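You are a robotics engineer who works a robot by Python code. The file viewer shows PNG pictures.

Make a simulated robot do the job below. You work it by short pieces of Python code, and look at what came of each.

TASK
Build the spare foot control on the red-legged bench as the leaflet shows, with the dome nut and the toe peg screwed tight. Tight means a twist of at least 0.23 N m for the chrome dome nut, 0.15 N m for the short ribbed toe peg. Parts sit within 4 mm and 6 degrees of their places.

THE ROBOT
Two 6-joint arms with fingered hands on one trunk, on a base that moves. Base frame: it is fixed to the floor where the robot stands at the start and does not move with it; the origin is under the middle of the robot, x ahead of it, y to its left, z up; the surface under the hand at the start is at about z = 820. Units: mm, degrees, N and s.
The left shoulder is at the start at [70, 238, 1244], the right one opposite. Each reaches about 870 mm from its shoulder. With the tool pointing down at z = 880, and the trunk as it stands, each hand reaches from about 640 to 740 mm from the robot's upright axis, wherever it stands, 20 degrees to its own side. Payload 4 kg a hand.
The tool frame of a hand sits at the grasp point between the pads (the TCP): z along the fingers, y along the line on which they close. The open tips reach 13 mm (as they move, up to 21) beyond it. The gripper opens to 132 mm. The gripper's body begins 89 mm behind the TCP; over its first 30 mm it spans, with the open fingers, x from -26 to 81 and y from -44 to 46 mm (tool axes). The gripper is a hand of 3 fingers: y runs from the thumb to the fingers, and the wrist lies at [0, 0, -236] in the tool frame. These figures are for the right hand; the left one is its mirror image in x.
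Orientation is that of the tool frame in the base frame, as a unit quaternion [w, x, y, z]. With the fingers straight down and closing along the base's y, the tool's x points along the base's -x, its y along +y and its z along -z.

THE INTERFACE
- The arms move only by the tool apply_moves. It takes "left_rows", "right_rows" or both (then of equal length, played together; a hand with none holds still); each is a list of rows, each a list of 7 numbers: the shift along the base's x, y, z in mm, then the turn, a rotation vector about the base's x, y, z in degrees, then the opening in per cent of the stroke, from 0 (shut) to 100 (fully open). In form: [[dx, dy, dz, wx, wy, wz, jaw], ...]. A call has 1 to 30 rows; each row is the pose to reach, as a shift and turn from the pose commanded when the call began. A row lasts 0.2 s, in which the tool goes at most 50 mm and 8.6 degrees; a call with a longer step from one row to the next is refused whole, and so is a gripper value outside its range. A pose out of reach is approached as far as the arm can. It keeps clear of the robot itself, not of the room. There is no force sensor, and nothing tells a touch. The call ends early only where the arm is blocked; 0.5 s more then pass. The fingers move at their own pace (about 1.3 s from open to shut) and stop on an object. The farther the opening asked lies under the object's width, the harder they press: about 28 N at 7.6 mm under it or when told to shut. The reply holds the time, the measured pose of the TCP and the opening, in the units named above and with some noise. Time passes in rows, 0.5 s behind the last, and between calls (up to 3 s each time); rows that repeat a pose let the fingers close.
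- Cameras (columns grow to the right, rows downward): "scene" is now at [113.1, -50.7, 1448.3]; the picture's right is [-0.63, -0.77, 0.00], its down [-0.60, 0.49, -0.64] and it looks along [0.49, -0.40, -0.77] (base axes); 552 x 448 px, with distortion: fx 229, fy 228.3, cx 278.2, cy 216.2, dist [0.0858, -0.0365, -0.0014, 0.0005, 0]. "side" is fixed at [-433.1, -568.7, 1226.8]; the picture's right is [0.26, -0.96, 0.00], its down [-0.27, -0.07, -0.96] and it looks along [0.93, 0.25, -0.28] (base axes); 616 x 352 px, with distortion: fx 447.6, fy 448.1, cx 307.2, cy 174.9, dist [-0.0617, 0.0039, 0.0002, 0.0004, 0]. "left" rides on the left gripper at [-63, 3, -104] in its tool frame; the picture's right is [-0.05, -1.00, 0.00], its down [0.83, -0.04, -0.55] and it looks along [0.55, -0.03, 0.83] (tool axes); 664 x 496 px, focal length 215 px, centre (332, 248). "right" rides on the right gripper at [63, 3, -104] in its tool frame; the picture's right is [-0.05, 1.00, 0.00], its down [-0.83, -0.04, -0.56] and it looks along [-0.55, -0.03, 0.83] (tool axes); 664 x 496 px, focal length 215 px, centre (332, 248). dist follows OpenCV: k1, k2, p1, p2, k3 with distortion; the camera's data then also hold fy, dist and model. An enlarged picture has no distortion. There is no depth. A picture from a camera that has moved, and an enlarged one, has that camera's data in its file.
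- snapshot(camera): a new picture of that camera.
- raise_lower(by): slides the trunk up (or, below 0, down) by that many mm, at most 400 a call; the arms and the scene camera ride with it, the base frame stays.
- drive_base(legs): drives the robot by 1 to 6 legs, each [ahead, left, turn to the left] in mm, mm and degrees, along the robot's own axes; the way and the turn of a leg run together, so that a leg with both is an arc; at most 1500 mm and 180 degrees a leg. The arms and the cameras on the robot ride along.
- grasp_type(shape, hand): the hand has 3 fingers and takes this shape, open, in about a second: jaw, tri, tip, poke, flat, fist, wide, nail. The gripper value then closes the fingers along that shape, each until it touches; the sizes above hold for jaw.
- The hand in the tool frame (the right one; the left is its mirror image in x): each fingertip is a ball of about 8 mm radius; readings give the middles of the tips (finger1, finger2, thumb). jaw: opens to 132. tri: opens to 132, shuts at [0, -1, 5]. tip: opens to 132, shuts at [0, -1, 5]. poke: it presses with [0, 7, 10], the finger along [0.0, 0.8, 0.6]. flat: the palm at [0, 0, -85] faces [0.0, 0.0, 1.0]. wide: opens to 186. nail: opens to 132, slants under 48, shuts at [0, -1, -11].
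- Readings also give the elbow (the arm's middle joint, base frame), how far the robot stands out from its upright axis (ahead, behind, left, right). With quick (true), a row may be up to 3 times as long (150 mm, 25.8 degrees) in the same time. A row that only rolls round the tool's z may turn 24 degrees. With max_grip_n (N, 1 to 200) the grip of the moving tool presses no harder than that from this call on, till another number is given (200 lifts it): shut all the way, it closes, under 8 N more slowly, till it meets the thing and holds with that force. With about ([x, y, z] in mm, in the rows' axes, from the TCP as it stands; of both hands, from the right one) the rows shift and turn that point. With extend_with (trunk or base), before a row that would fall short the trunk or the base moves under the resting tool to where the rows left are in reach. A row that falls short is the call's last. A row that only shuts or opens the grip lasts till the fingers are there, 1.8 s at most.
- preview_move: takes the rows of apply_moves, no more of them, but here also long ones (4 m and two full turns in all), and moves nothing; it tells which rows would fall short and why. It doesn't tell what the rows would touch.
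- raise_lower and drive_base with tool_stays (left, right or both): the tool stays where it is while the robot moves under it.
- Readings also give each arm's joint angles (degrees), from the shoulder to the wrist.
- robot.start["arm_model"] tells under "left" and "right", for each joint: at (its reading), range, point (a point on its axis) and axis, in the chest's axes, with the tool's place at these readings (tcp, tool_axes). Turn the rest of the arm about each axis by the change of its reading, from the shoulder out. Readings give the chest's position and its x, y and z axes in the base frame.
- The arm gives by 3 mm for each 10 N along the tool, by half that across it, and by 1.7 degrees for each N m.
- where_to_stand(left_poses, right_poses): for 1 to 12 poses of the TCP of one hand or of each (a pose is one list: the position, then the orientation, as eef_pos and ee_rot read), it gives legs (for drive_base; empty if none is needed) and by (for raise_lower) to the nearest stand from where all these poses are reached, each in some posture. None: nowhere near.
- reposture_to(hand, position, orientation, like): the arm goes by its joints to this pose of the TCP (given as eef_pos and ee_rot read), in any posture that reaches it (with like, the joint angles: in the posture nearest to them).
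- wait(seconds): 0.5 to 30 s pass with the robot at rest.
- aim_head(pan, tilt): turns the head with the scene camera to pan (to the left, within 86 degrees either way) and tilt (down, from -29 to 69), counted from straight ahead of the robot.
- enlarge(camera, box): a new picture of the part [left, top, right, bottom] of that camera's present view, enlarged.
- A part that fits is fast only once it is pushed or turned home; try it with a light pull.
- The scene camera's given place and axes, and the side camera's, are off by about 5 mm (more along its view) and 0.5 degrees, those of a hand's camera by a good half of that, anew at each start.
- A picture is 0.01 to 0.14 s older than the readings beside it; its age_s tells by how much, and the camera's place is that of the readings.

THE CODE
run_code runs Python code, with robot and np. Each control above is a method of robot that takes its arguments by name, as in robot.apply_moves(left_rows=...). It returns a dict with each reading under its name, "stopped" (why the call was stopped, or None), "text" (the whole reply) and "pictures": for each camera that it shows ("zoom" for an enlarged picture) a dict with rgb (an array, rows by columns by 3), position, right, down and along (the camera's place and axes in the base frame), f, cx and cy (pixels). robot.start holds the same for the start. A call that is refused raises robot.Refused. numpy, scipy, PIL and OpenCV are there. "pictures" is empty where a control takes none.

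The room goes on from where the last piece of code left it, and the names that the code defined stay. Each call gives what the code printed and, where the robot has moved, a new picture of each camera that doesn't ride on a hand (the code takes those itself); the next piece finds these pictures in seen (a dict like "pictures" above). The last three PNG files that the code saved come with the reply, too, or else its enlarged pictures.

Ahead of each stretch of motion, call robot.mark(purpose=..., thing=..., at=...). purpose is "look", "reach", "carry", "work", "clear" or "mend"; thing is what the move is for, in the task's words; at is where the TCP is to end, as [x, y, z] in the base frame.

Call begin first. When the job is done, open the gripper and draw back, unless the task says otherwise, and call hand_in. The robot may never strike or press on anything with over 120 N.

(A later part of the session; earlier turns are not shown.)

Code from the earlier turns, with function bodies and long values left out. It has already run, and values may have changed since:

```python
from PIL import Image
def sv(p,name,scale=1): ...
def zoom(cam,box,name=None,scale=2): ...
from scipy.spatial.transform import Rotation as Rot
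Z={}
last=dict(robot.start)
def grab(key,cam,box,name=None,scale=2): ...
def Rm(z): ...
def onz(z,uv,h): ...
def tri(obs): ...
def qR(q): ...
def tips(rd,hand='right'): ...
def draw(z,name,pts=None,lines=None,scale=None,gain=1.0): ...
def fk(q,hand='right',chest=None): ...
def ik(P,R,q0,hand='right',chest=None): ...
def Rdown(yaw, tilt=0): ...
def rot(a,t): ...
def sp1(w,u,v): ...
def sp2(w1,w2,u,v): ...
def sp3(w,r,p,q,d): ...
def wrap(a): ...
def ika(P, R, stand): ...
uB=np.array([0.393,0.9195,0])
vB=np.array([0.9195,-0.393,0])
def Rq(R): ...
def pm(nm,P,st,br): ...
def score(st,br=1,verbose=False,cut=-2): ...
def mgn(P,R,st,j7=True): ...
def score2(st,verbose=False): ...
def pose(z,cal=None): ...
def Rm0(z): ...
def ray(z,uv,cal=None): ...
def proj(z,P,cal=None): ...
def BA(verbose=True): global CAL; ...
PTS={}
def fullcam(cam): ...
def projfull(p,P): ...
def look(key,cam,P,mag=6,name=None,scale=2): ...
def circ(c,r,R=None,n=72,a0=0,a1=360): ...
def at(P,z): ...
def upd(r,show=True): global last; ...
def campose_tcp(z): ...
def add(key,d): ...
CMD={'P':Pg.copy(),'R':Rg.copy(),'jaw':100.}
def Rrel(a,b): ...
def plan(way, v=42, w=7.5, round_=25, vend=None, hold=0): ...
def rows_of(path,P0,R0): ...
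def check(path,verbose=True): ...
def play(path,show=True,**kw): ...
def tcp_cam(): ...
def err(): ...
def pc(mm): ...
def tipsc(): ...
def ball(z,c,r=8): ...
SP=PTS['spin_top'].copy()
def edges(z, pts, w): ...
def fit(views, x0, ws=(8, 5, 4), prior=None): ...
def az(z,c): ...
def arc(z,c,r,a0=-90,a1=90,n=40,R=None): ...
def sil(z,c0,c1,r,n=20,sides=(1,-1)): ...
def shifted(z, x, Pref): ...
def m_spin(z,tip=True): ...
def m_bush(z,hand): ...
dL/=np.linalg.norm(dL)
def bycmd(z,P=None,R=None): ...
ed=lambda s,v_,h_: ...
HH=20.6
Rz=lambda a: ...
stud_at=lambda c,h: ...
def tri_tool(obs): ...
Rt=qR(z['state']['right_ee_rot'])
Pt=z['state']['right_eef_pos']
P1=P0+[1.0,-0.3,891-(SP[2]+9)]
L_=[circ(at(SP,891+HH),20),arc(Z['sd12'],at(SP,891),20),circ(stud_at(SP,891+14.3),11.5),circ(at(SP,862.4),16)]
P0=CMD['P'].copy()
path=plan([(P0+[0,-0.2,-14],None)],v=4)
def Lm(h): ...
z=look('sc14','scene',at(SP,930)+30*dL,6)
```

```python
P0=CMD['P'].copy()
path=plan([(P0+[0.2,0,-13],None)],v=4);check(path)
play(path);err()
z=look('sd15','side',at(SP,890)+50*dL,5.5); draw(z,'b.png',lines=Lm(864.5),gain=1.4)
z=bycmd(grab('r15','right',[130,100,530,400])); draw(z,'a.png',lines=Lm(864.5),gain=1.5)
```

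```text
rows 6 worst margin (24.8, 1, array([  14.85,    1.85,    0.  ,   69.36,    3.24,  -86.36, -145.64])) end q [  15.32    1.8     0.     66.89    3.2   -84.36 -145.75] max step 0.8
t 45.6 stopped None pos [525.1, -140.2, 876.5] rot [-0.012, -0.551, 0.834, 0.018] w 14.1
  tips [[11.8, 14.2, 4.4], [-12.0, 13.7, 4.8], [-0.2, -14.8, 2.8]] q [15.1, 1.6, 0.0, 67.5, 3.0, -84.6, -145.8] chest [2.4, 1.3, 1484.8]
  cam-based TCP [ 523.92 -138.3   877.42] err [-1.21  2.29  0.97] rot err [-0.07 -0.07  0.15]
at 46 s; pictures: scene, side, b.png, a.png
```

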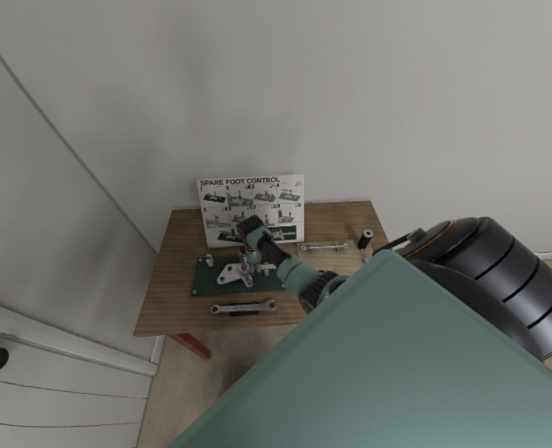

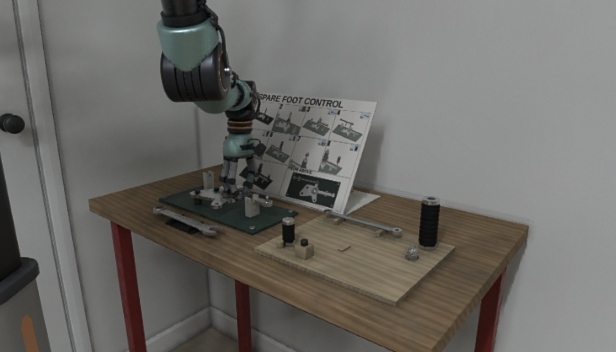

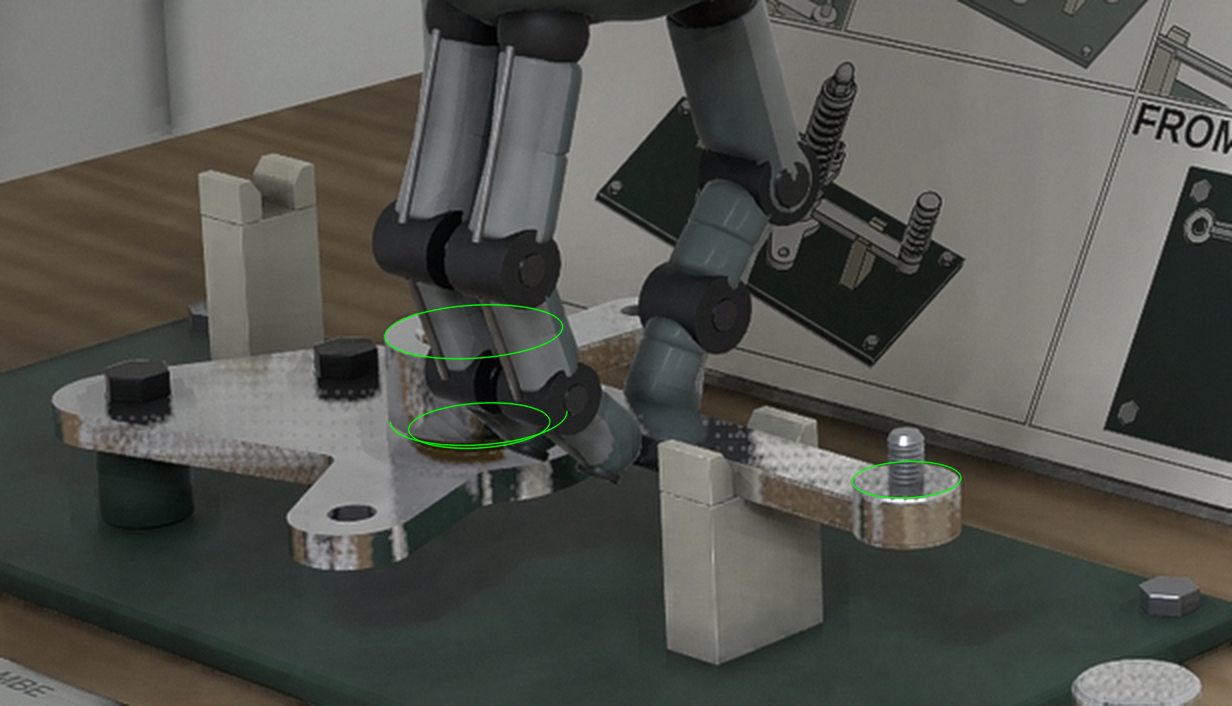

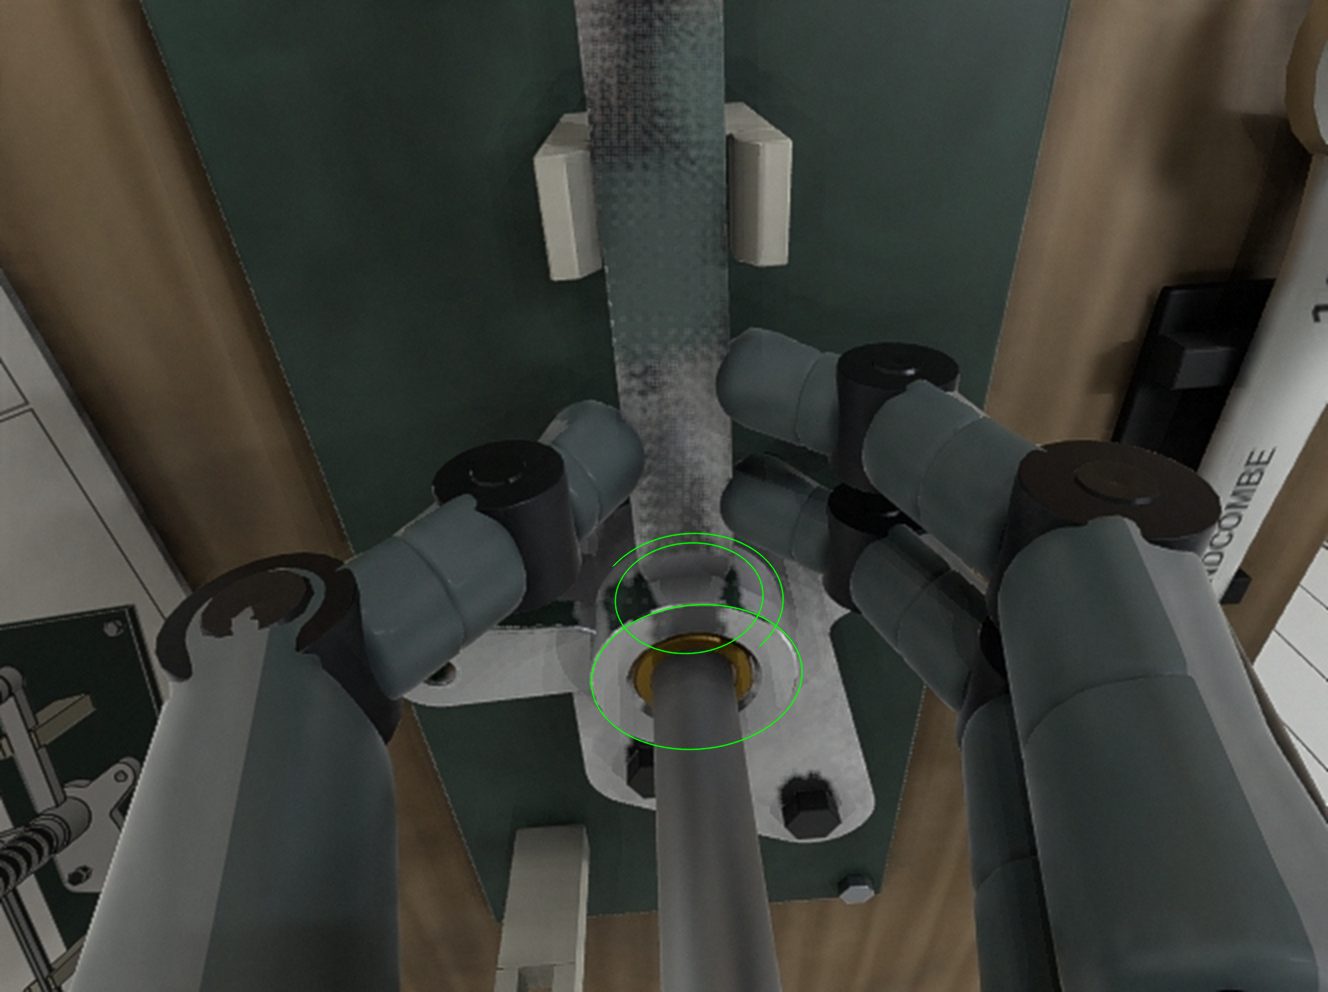

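```python
P0=CMD['P'].copy();R_=CMD['R'].copy()
robot.mark(purpose='clear',thing='lever',at=(P0+[-5,-12,45]).tolist())
play([(P0,R_,pc(34))],show=False)
eR,eL=PTS['rod_R'],PTS['rod_L'];dR=at(eR,0)-at(eL,0);print(np.linalg.norm(dR));dR/=np.linalg.norm(dR)
yawR=np.degrees(np.arctan2(-dR[1],-dR[0]));RR=Rdown(yawR)@Rot.from_euler('x',-2.5,degrees=True).as_matrix();print(yawR)
PR=at(eR-dR*76,851.5)
robot.mark(purpose='reach',thing='rod',at=PR.tolist())
path=plan([(P0+[-2,-5,35],R_),(P0+[-12,-70,80],R_),(PR+[3,30,105],RR,pc(28)),(PR+[0,0,100],RR)],v=[18,36,44,25]);check(path)
for h_ in (1485,1415):
    print(h_,[mgn(P,RR,[2,0,11.85,h_]) for P in (PR,PR+[0,0,70],[620,-47,884],[630,-70,925],[628,-170,925])])
play(path,show=False)
c0=last['chest position'][2]
r=upd(robot.raise_lower(by=-70));CMD['P']=CMD['P']+[0,0,last['chest position'][2]-c0];print(CMD['P']);err()
z=bycmd(grab('r16','right',[130,0,530,330])); draw(z,'a.png',list(PTS.values()),lines=[circ(eR,10.7),circ(eL,10.7),np.array([at(eR,848),at(eL,848)])],gain=1.3)
z=look('sd16','side',PR+[0,0,10],5); draw(z,'b.png',list(tipsc()),lines=[circ(eR,10.7),circ(eL,10.7)],gain=1.3)
z=look('sd16b','side',at(SP,880)+40*dL,5.5); draw(z,'c.png',lines=Lm(864.5),gain=1.4)
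```

```text
179.82665207142705
66.68938860477125
rows 13 worst margin (16.4, 12, array([  -1.52,   47.17,    0.  ,   75.76,   49.41,  -81.24, -155.62])) end q [  -1.52   47.17    0.     75.76   49.41  -81.24 -155.62] max step 6.6
1485 [(np.float64(3.887068094987967), array([   8.86,   35.1 ,    0.  ,   51.09,   38.61,  -69.7 , -168.11])), (np.float64(12.998715306912857), array([   1.06,   42.98,    0.  ,   69.87,   45.45,  -78.86, -159.  ])), (-99, None), (np.float64(13.524943095514175), array([  44.77,   -3.17,    0.  ,   28.52,   -0.72,  -75.4 , -142.36])), (np.float64(22.179775551544253), array([  36.63,    6.37,    0.  ,   42.54,    6.5 ,  -81.62, -149.82]))]
1415 [(np.float64(12.998715306912857), array([   1.06,   42.98,    0.  ,   69.87,   45.45,  -78.86, -159.  ])), (np.float64(21.016287520848607), array([  -3.89,   52.86,    0.  ,   82.56,   54.74,  -83.9 , -150.98])), (np.float64(12.145401414528749), array([  39.75,   -5.85,    0.  ,   42.7 ,   -2.9 ,  -84.62, -140.68])), (np.float64(14.401069453789574), array([  38.95,   -3.6 ,    0.  ,   51.84,   -1.25,  -92.91, -142.56])), (np.float64(18.748555726487098), array([  33.75,    7.26,    0.  ,   60.11,    7.38,  -96.25, -148.33]))]
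t 51.3 stopped None pos [488.0, -454.1, 882.9] rot [-0.012, -0.552, 0.834, 0.018] w 27.8
  tips [[11.8, 22.1, 4.4], [-11.1, 21.8, 5.1], [0.2, -23.1, 4.0]] q [-1.7, 47.5, 0.0, 76.4, 49.6, -81.4, -155.4] chest [1.4, -1.0, 1416.0]
[ 487.68 -452.92  881.5 ]
  cam-based TCP [ 485.9  -453.17  881.97] err [-1.78 -0.24  0.47] rot err [-0.01 -0.04  0.25]
at 51 s; pictures: scene, side, a.png, b.png, c.png
```

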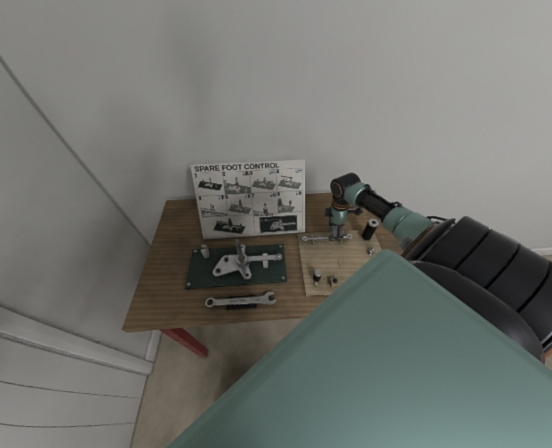

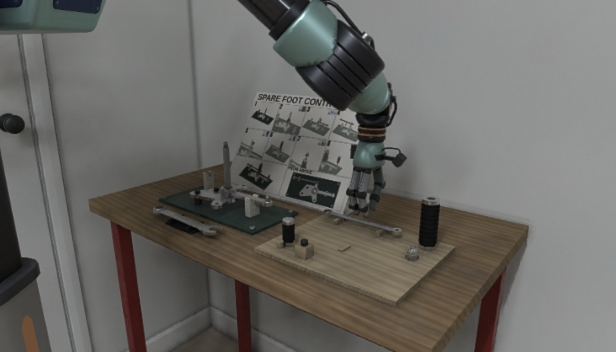

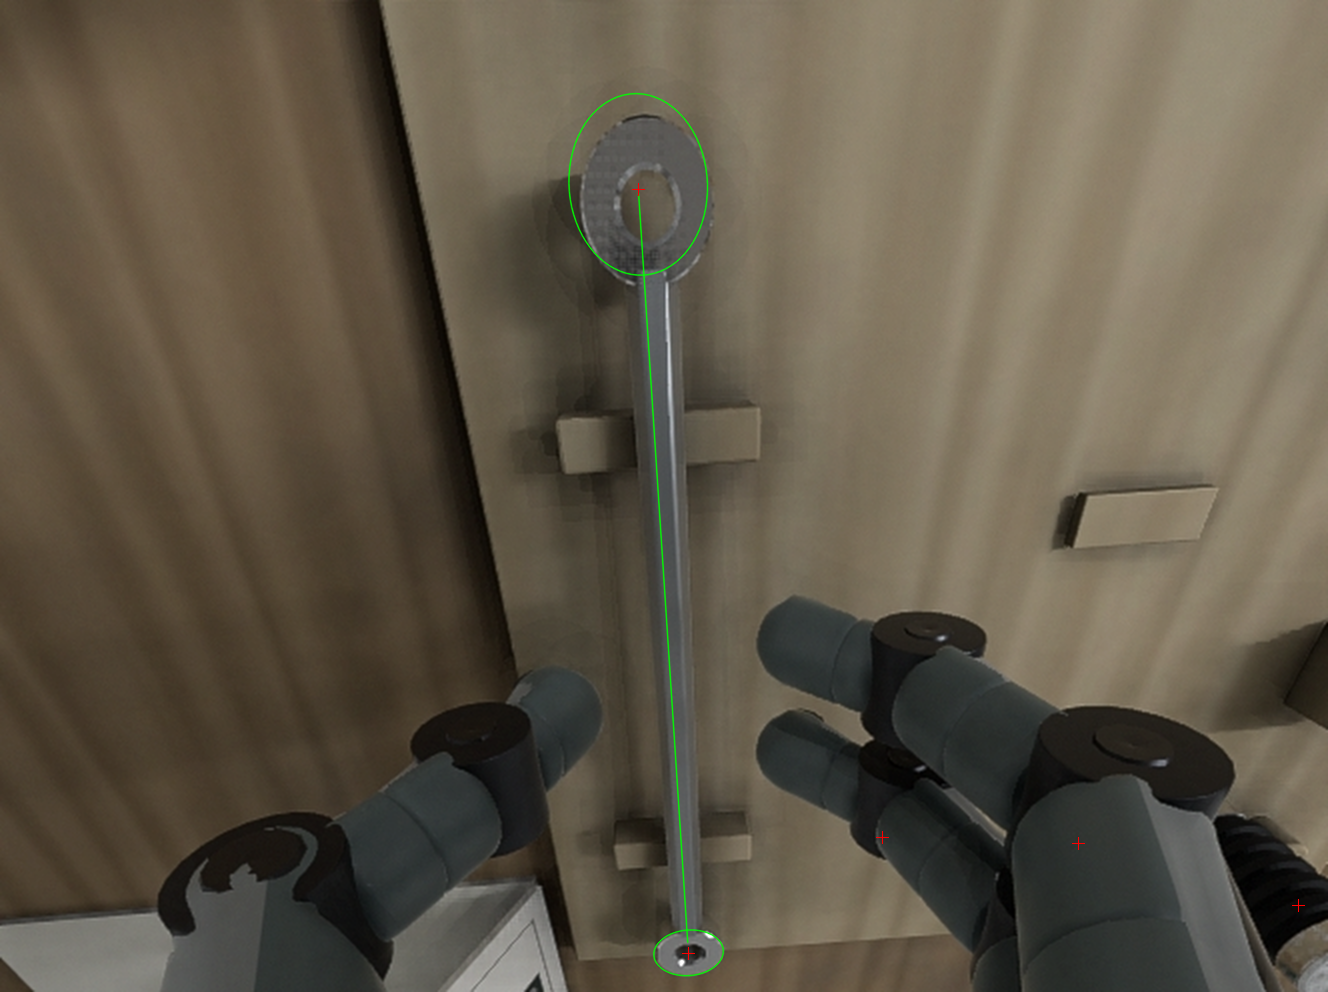

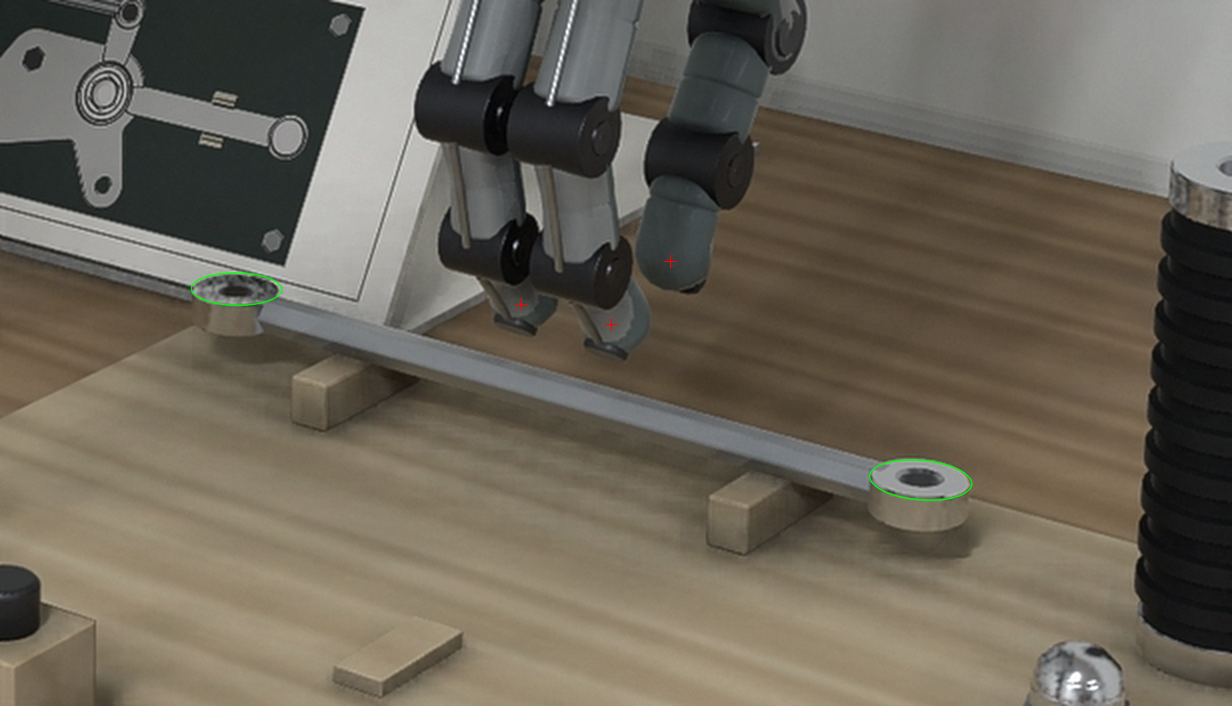

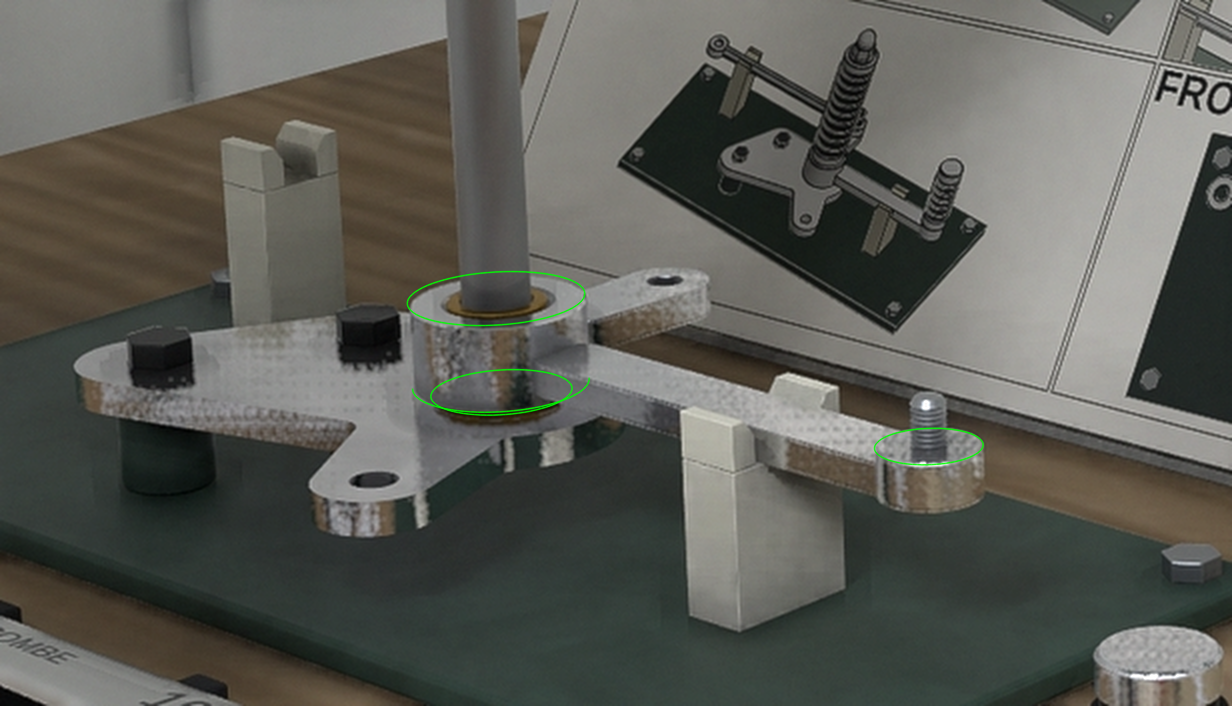

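```python
z=look('sc16','scene',at(SP,880)+[40,30,0],6); draw(z,'a.png',gain=1.4)
z=look('r16b','right',at(eR-dR*22,848),6); draw(z,'b.png',gain=1.8)
z=look('sd16c','side',at(eR-dR*40,848),6); draw(z,'c.png',gain=1.5)
```

```text
at 51 s; pictures: a.png, b.png, c.png
```

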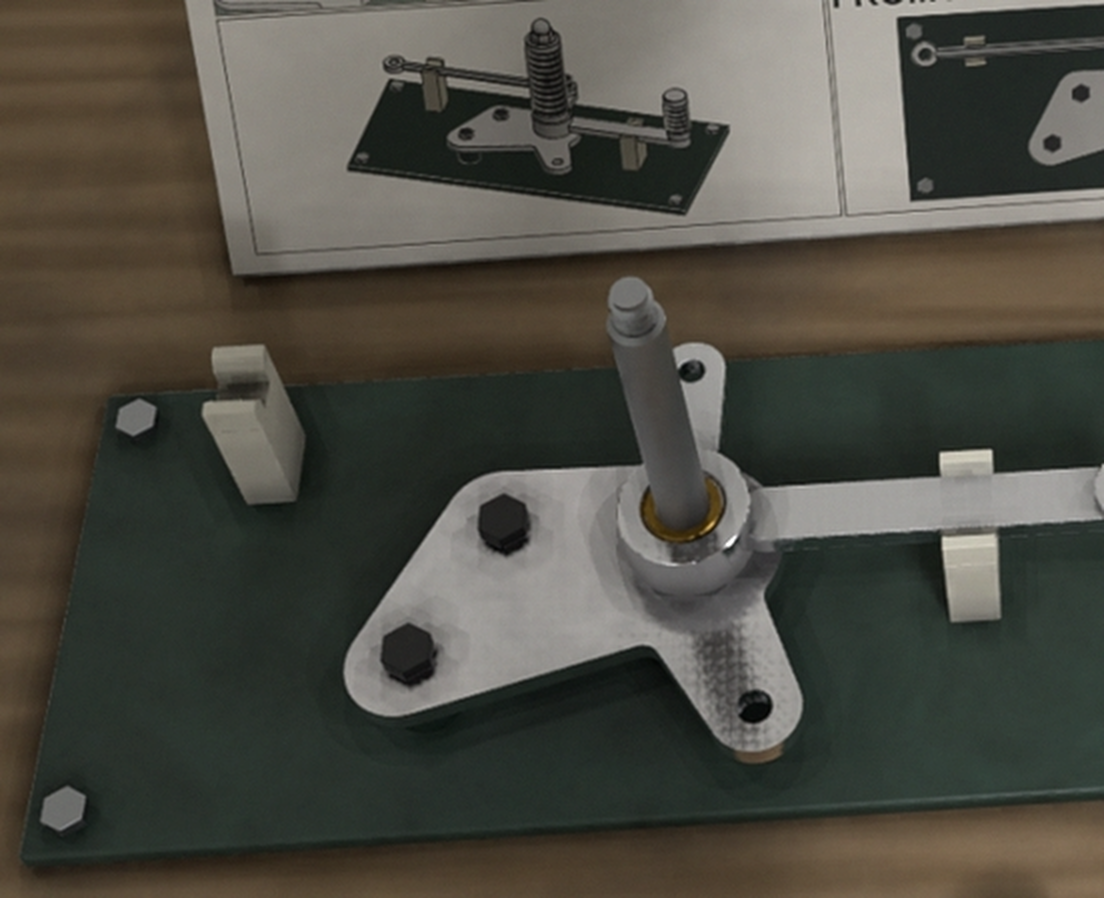

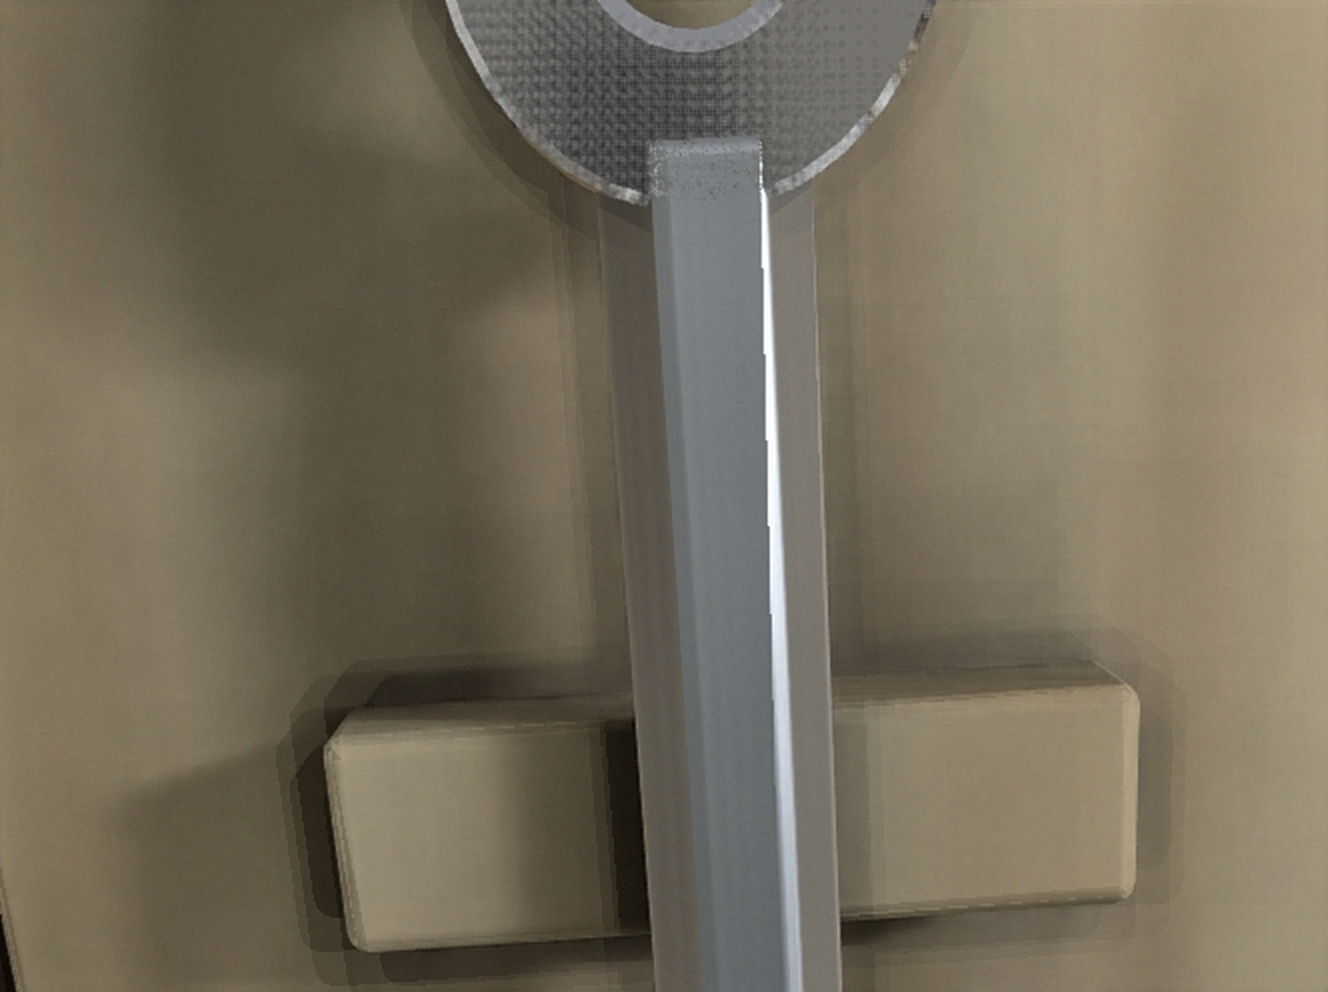

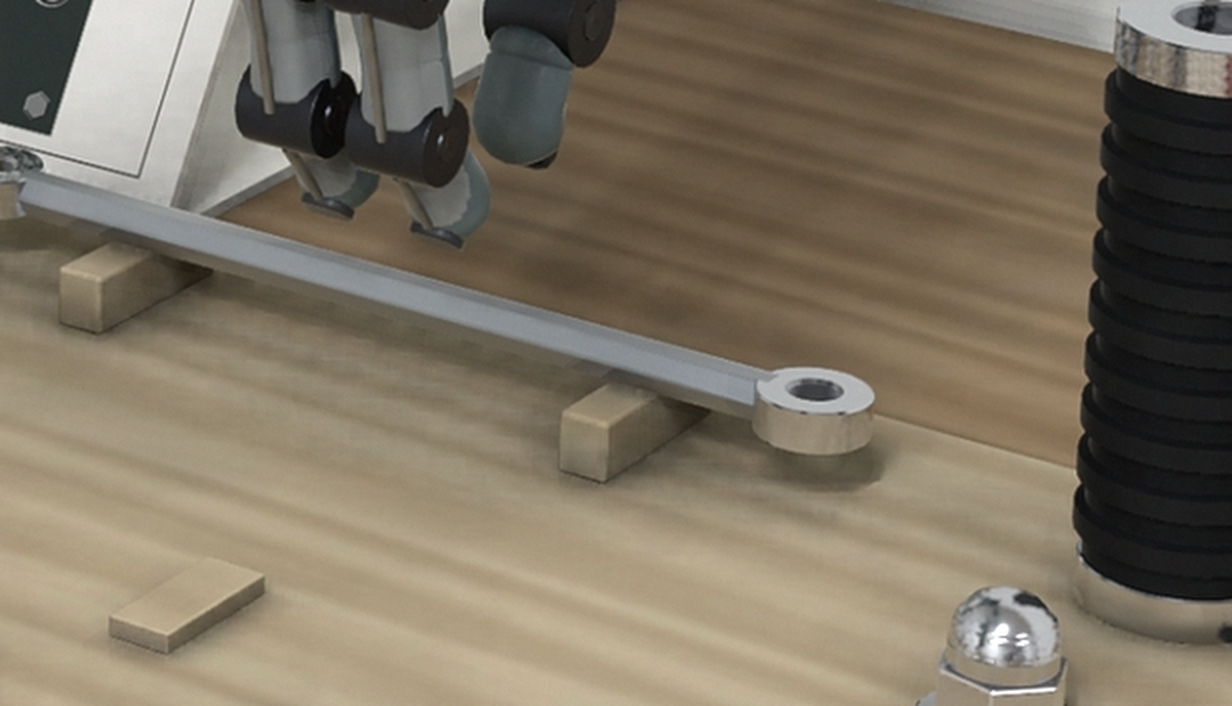

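```python
def eye(z,c,h,ro=10.4,ri=4.9,ws=(8,5,3)):
    return fit([(z,lambda x:[circ([x[0],x[1],h],ro,n=60),circ([x[0],x[1],h],ri,n=30)])],c[:2],ws=ws)
z=Z['r16'];a=onz(z,(647,204),852.2);b_=onz(z,(689,953),852.2);print(a-eR,b_-eL)
HOLE,e=tri([('sc16',(691,370)),('sd16b',(665,281))]);print('hole',HOLE,e,np.linalg.norm((HOLE-SP)[:2]))
print('spin',tri([('sc16',(630,293)),('sd7',(625,399))]))
for nm,a1,b1 in [('nl',(202,404),(221,141)),('nr',(259,402),(263,148)),('fr',(264,345),(334,128))]:
    print(nm,tri([('sc16',a1),('sd16b',b1)]))
d=(a-b_)/np.linalg.norm(a-b_);yawR=np.degrees(np.arctan2(-d[1],-d[0]));print(yawR)
RR=Rdown(yawR)@Rot.from_euler('x',-2.5,degrees=True).as_matrix()
PR=at(a-d*76,850.2)+RR[:,1]*0.1;print(PR-CMD['P'])
path=plan([(PR+[0,0,8],RR),(PR,RR,pc(22))],v=[14,6],w=3);check(path)
play(path+[(PR,RR,0),(PR,RR,0)],max_grip_n=10);err()
z=bycmd(grab('r17','right',[130,0,530,350])); draw(z,'a.png',lines=[circ(a,10.4),circ(b_,10.4)],gain=1.3)
z=look('sd17','side',PR+[0,0,10],5); draw(z,'b.png',lines=[circ(eR,10.7),circ(eL,10.7)],gain=1.3)
```

```text
[-0.34  2.28  1.2 ] [-0.27  0.05  0.08]
hole [ 591.69 -118.35  875.46] [0.16 0.16] 53.46177829104286
spin (array([ 542.66,  -98.26, 1000.71]), array([0.03, 0.03]))
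nl (array([640.91,  21.63, 886.67]), array([1.36, 1.36]))
nr (array([632.62,   5.7 , 888.26]), array([1.21, 1.21]))
fr (array([653.14,  -2.31, 887.85]), array([0.01, 0.01]))
66.3840874157819
[ -0.06   2.16 -31.3 ]
rows 6 worst margin (13.4, 5, array([   1.3 ,   42.4 ,    0.  ,   69.73,   44.85,  -78.85, -158.64])) end q [   1.3    42.4     0.     69.73   44.85  -78.85 -158.64] max step 1.7
t 54.2 stopped None pos [487.8, -450.4, 851.1] rot [-0.014, -0.548, 0.836, 0.017] w 3.6
  tips [[11.5, 9.3, 6.9], [-12.0, 11.4, 5.2], [-0.1, -11.1, 3.9]] q [0.8, 43.0, 0.0, 70.5, 45.4, -78.9, -158.2] chest [1.9, 0.1, 1415.1]
  cam-based TCP [ 487.86 -449.51  851.31] err [0.24 1.26 1.1 ] rot err [ 0.   -0.09 -0.1 ]
at 54 s; pictures: scene, side, a.png, b.png
```

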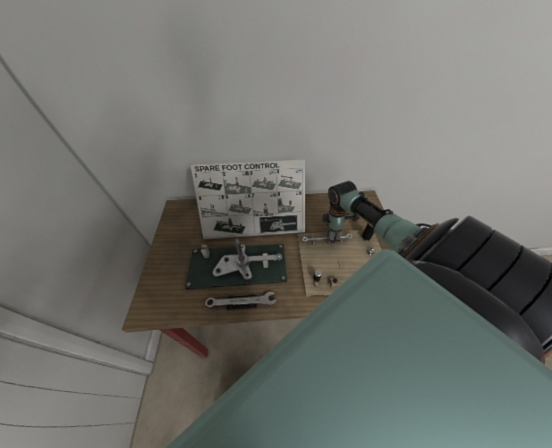

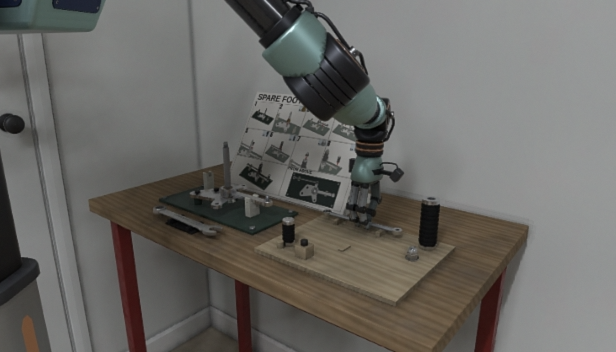

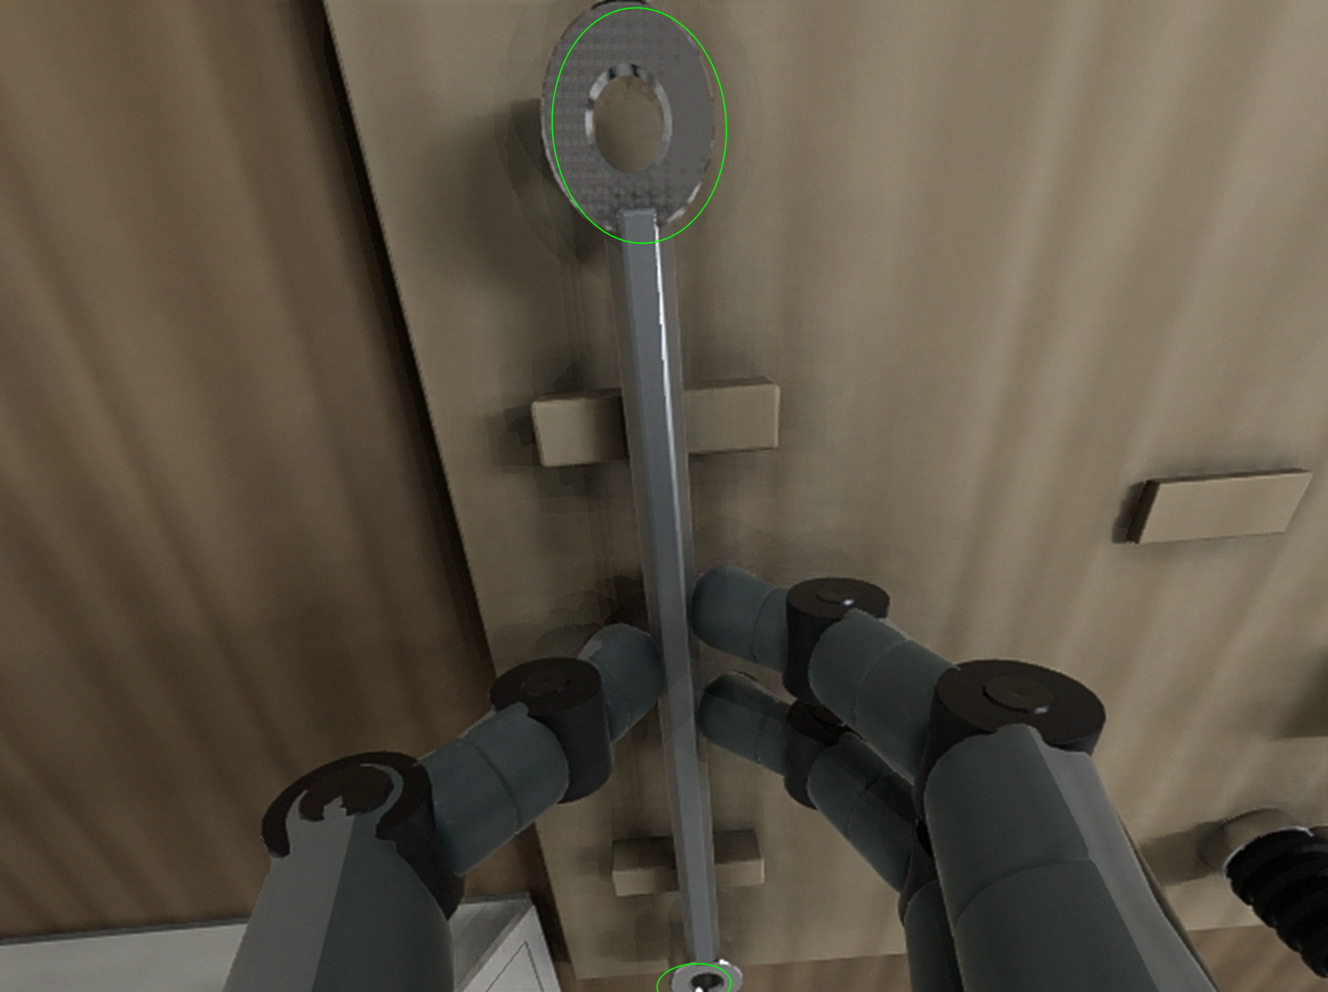

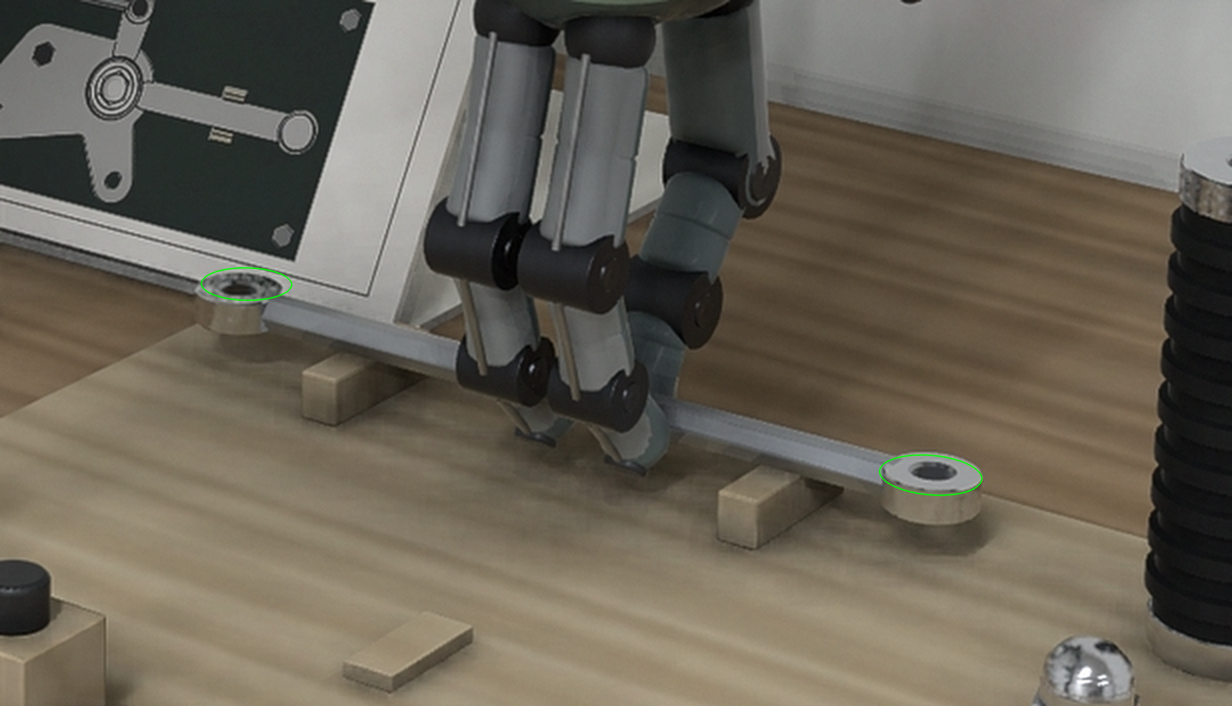

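```python
def UV(u,v,z): return u*uB+v*vB+np.array([0,0,z])
z=Z['r17'];a=onz(z,(629,124),852.2);b_=onz(z,(707,981),852.2);print(a,b_,np.linalg.norm(a-b_))
H=at(SP,876.3)+(at(HOLE,0)-at(SP,0))/53.46*52.2;print(H)
FL=np.array([644.8,8.5,876.5])
ang=lambda d: np.degrees(np.arctan2(d[1],d[0]))
dy=ang(FL-H)-ang(b_-a);print(dy)
R1=Rz(dy)@CMD['R'];offR=Rz(dy)@(CMD['P']-a)
Pend=H+[0,0,8]+offR;Ppre=Pend+[0,0,17];print(Pend,uB@Pend,vB@Pend)
robot.mark(purpose='carry',thing='rod',at=Pend.tolist())
P0=CMD['P'].copy()
path=plan([(P0+[0,0,20],None),(P0+[6,14,62],None),(UV(150,628,918),R1),(UV(190,618,916),R1),(Ppre+[2,0,8],R1),(Ppre,R1)],v=[12,28,44,30,20,8],hold=1);check(path)
play(path);err()
Lr=lambda h:[circ(H+[0,0,8+h],10.4),circ(H+[0,0,8+h]+180*(at(FL,0)-at(H,0))/np.linalg.norm((FL-H)[:2]),10.4),circ(H,4)]
z=bycmd(grab('r18','right',[130,0,530,350])); draw(z,'a.png',lines=Lr(17),gain=1.3)
z=look('sd18','side',Ppre+[0,0,0],5); draw(z,'b.png',lines=Lr(17),gain=1.4)
z=look('sc18','scene',Ppre,6); draw(z,'c.png',lines=Lr(17),gain=1.4)
```

```text
[ 457.94 -521.79  852.2 ] [ 524.34 -357.43  852.2 ] 177.2722410801731
[ 590.53 -117.86  876.3 ]
-1.2436525868465793
[621.75 -47.5  882.3 ] 200.6714990082926 590.3613273381849
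rows 19 worst margin (13.8, 0, array([   0.86,   43.04,    0.  ,   70.55,   45.48,  -79.15, -158.24])) end q [  39.25   -5.87    0.     46.37   -2.88  -87.75 -139.32] max step 7.7
t 58.3 stopped None pos [621.1, -47.3, 898.9] rot [-0.012, -0.539, 0.842, 0.018] w 3.4
  tips [[11.5, 9.3, 6.9], [-12.0, 11.4, 5.2], [-0.1, -11.1, 3.9]] q [38.5, -5.9, 0.0, 48.1, -3.0, -88.6, -139.6] chest [2.2, 2.2, 1415.5]
  cam-based TCP [619.97 -46.11 899.65] err [-1.78  1.39  0.35] rot err [-0.    0.04  0.23]
at 58 s; pictures: scene, side, a.png, b.png, c.png
```

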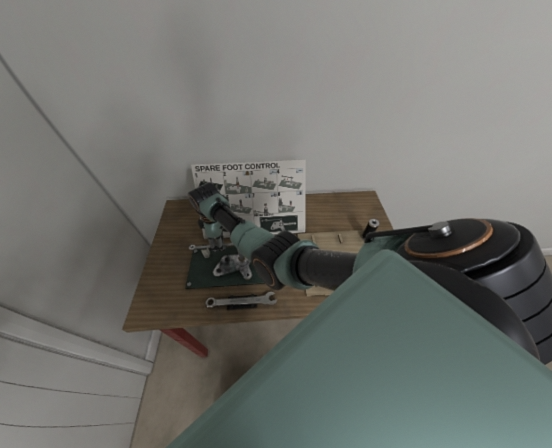

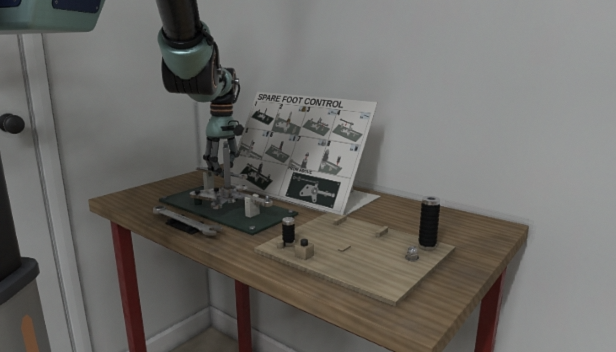

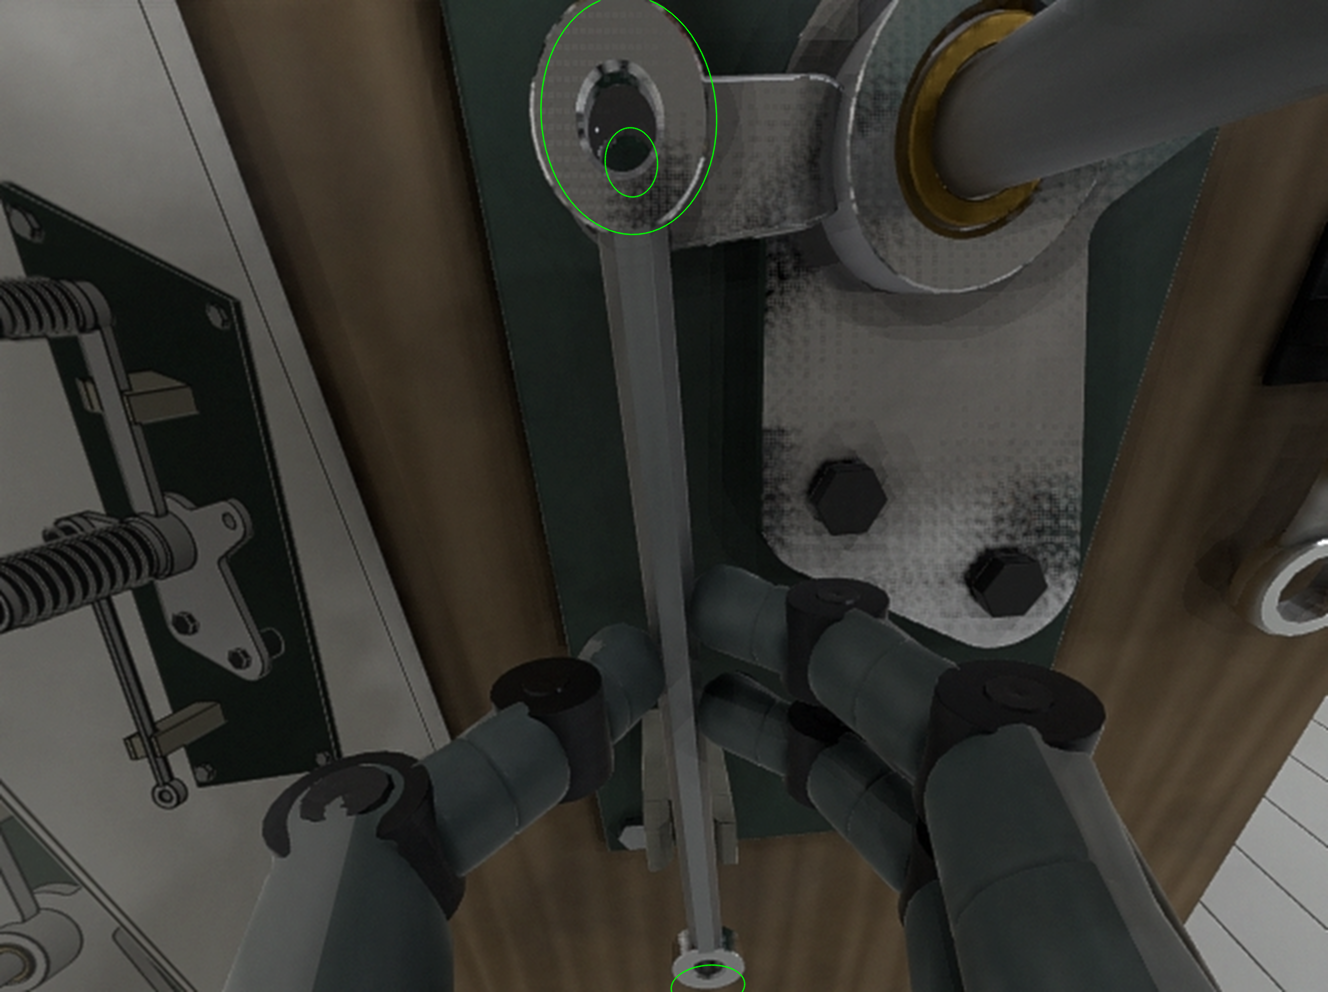

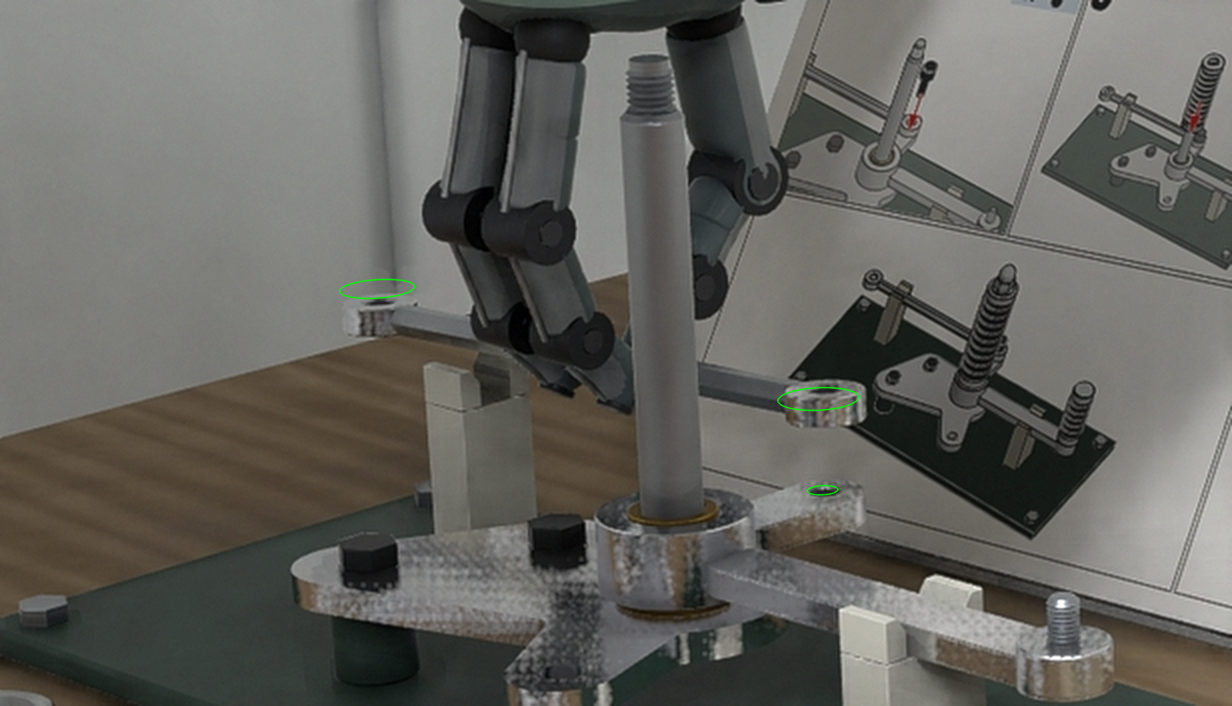

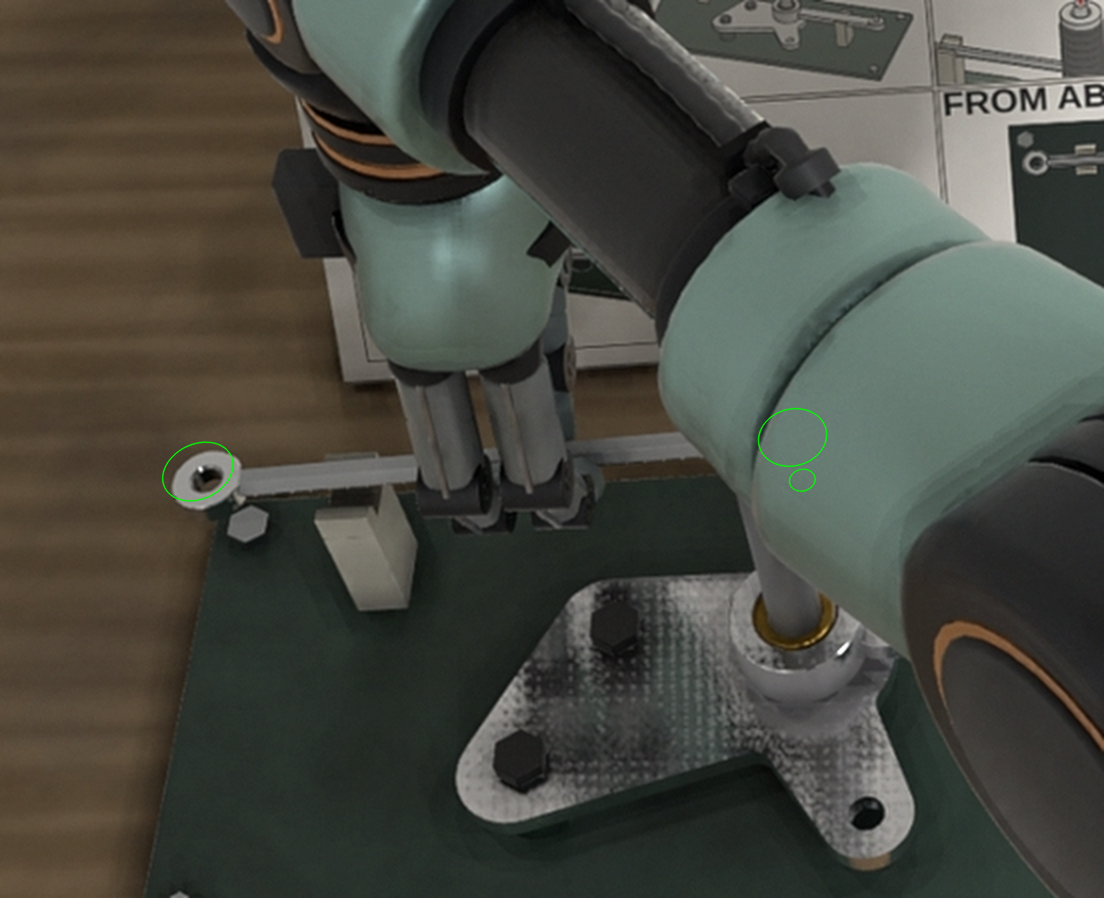

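```python
zr,zs,zc=Z['r18'],Z['sd18'],Z['sc18']
x,e=fit([(zr,lambda x:[arc(zr,[x[0],x[1],884.9],19.6,-110,110),arc(zr,[x[0],x[1],884.9],11.4,-110,110)])],SP[:2],ws=(8,5,3));print('hub in hand cam',x-SP[:2],e)
zr2=shifted(zr,[*x,0],at(SP,0))
xs,e=fit([(zs,lambda x:m_spin(zs)([SP[0],x[0],x[1]]))],SP[1:],ws=(5,3));print('spindle in side',xs-SP[1:]);zs2=shifted(zs,[SP[0],*xs],SP)
A,e=tri([(zr2,(620,118)),(zs2,(825,390))]);print('right eye',A,e,A-H)
B,e=tri([(zr2,(708,967)),(zs2,(380,300)),(zc,(207,476))]);print('left eye',B,e,np.linalg.norm(A-B))
print('hole side',onz(zs2,(822,489),876.3),'hole hand',onz(zr2,(628,165),876.3))
dd=(B-A)/np.linalg.norm(B-A)
def Rrod(roll):
    y=np.cross([0,0,1],dd);y/=np.linalg.norm(y);return np.array([dd,y,np.cross(dd,y)]).T@Rot.from_euler('x',roll,degrees=True).as_matrix()
def m_rod(x):
    R=Rrod(x[3]);c=np.array(x[:3])-R[:,2]*4
    return [np.linspace(c+R@[15,yy,zz],c+R@[60,yy,zz],30) for yy,zz in ((4.6,0),(-4.6,0),(2.3,4),(-2.3,4))]+[circ(x[:3],10.5,R,60),circ(x[:3],5,R,30)]
for r0 in (-10,0,10):
    x,e=fit([(zr2,m_rod)],[*A,r0],ws=(8,5,3),prior=[2,2,.3,30]);print(x,e)
z=bycmd(look('r18b','right',A+dd*8,4));z2=shifted(z,np.array(zr['position'])-zr2['position'],[0,0,0]);draw(z2,'a.png',lines=m_rod(x)+[circ(H,4)],gain=2)
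z=look('sd18b','side',A,6);im=Image.fromarray(z['rgb']).crop((200,110,420,240)).resize((1320,780),Image.LANCZOS).point(lambda v:min(255,int(v*1.5)));im.save('b.png')
```

```text
hub in hand cam [ 0.66 -0.07] 0.7982041235431082
spindle in side [-0.53  0.19]
right eye [ 590.88 -118.82  903.31] [0.46 0.46] [ 0.35 -0.96 27.01]
left eye [659.78  45.76 897.94] [1.12 0.59 0.9 ] 178.49999896066507
hole side [ 590.55 -117.33  876.3 ] hole hand [ 590.4  -117.76  876.3 ]
[ 590.6  -118.73  903.33    1.1 ] 0.4811075144600383
[ 590.6  -118.73  903.33    1.08] 0.47294224376666427
[ 590.6  -118.73  903.33    1.18] 0.47860246687234353
at 58 s; pictures: a.png, b.png
```

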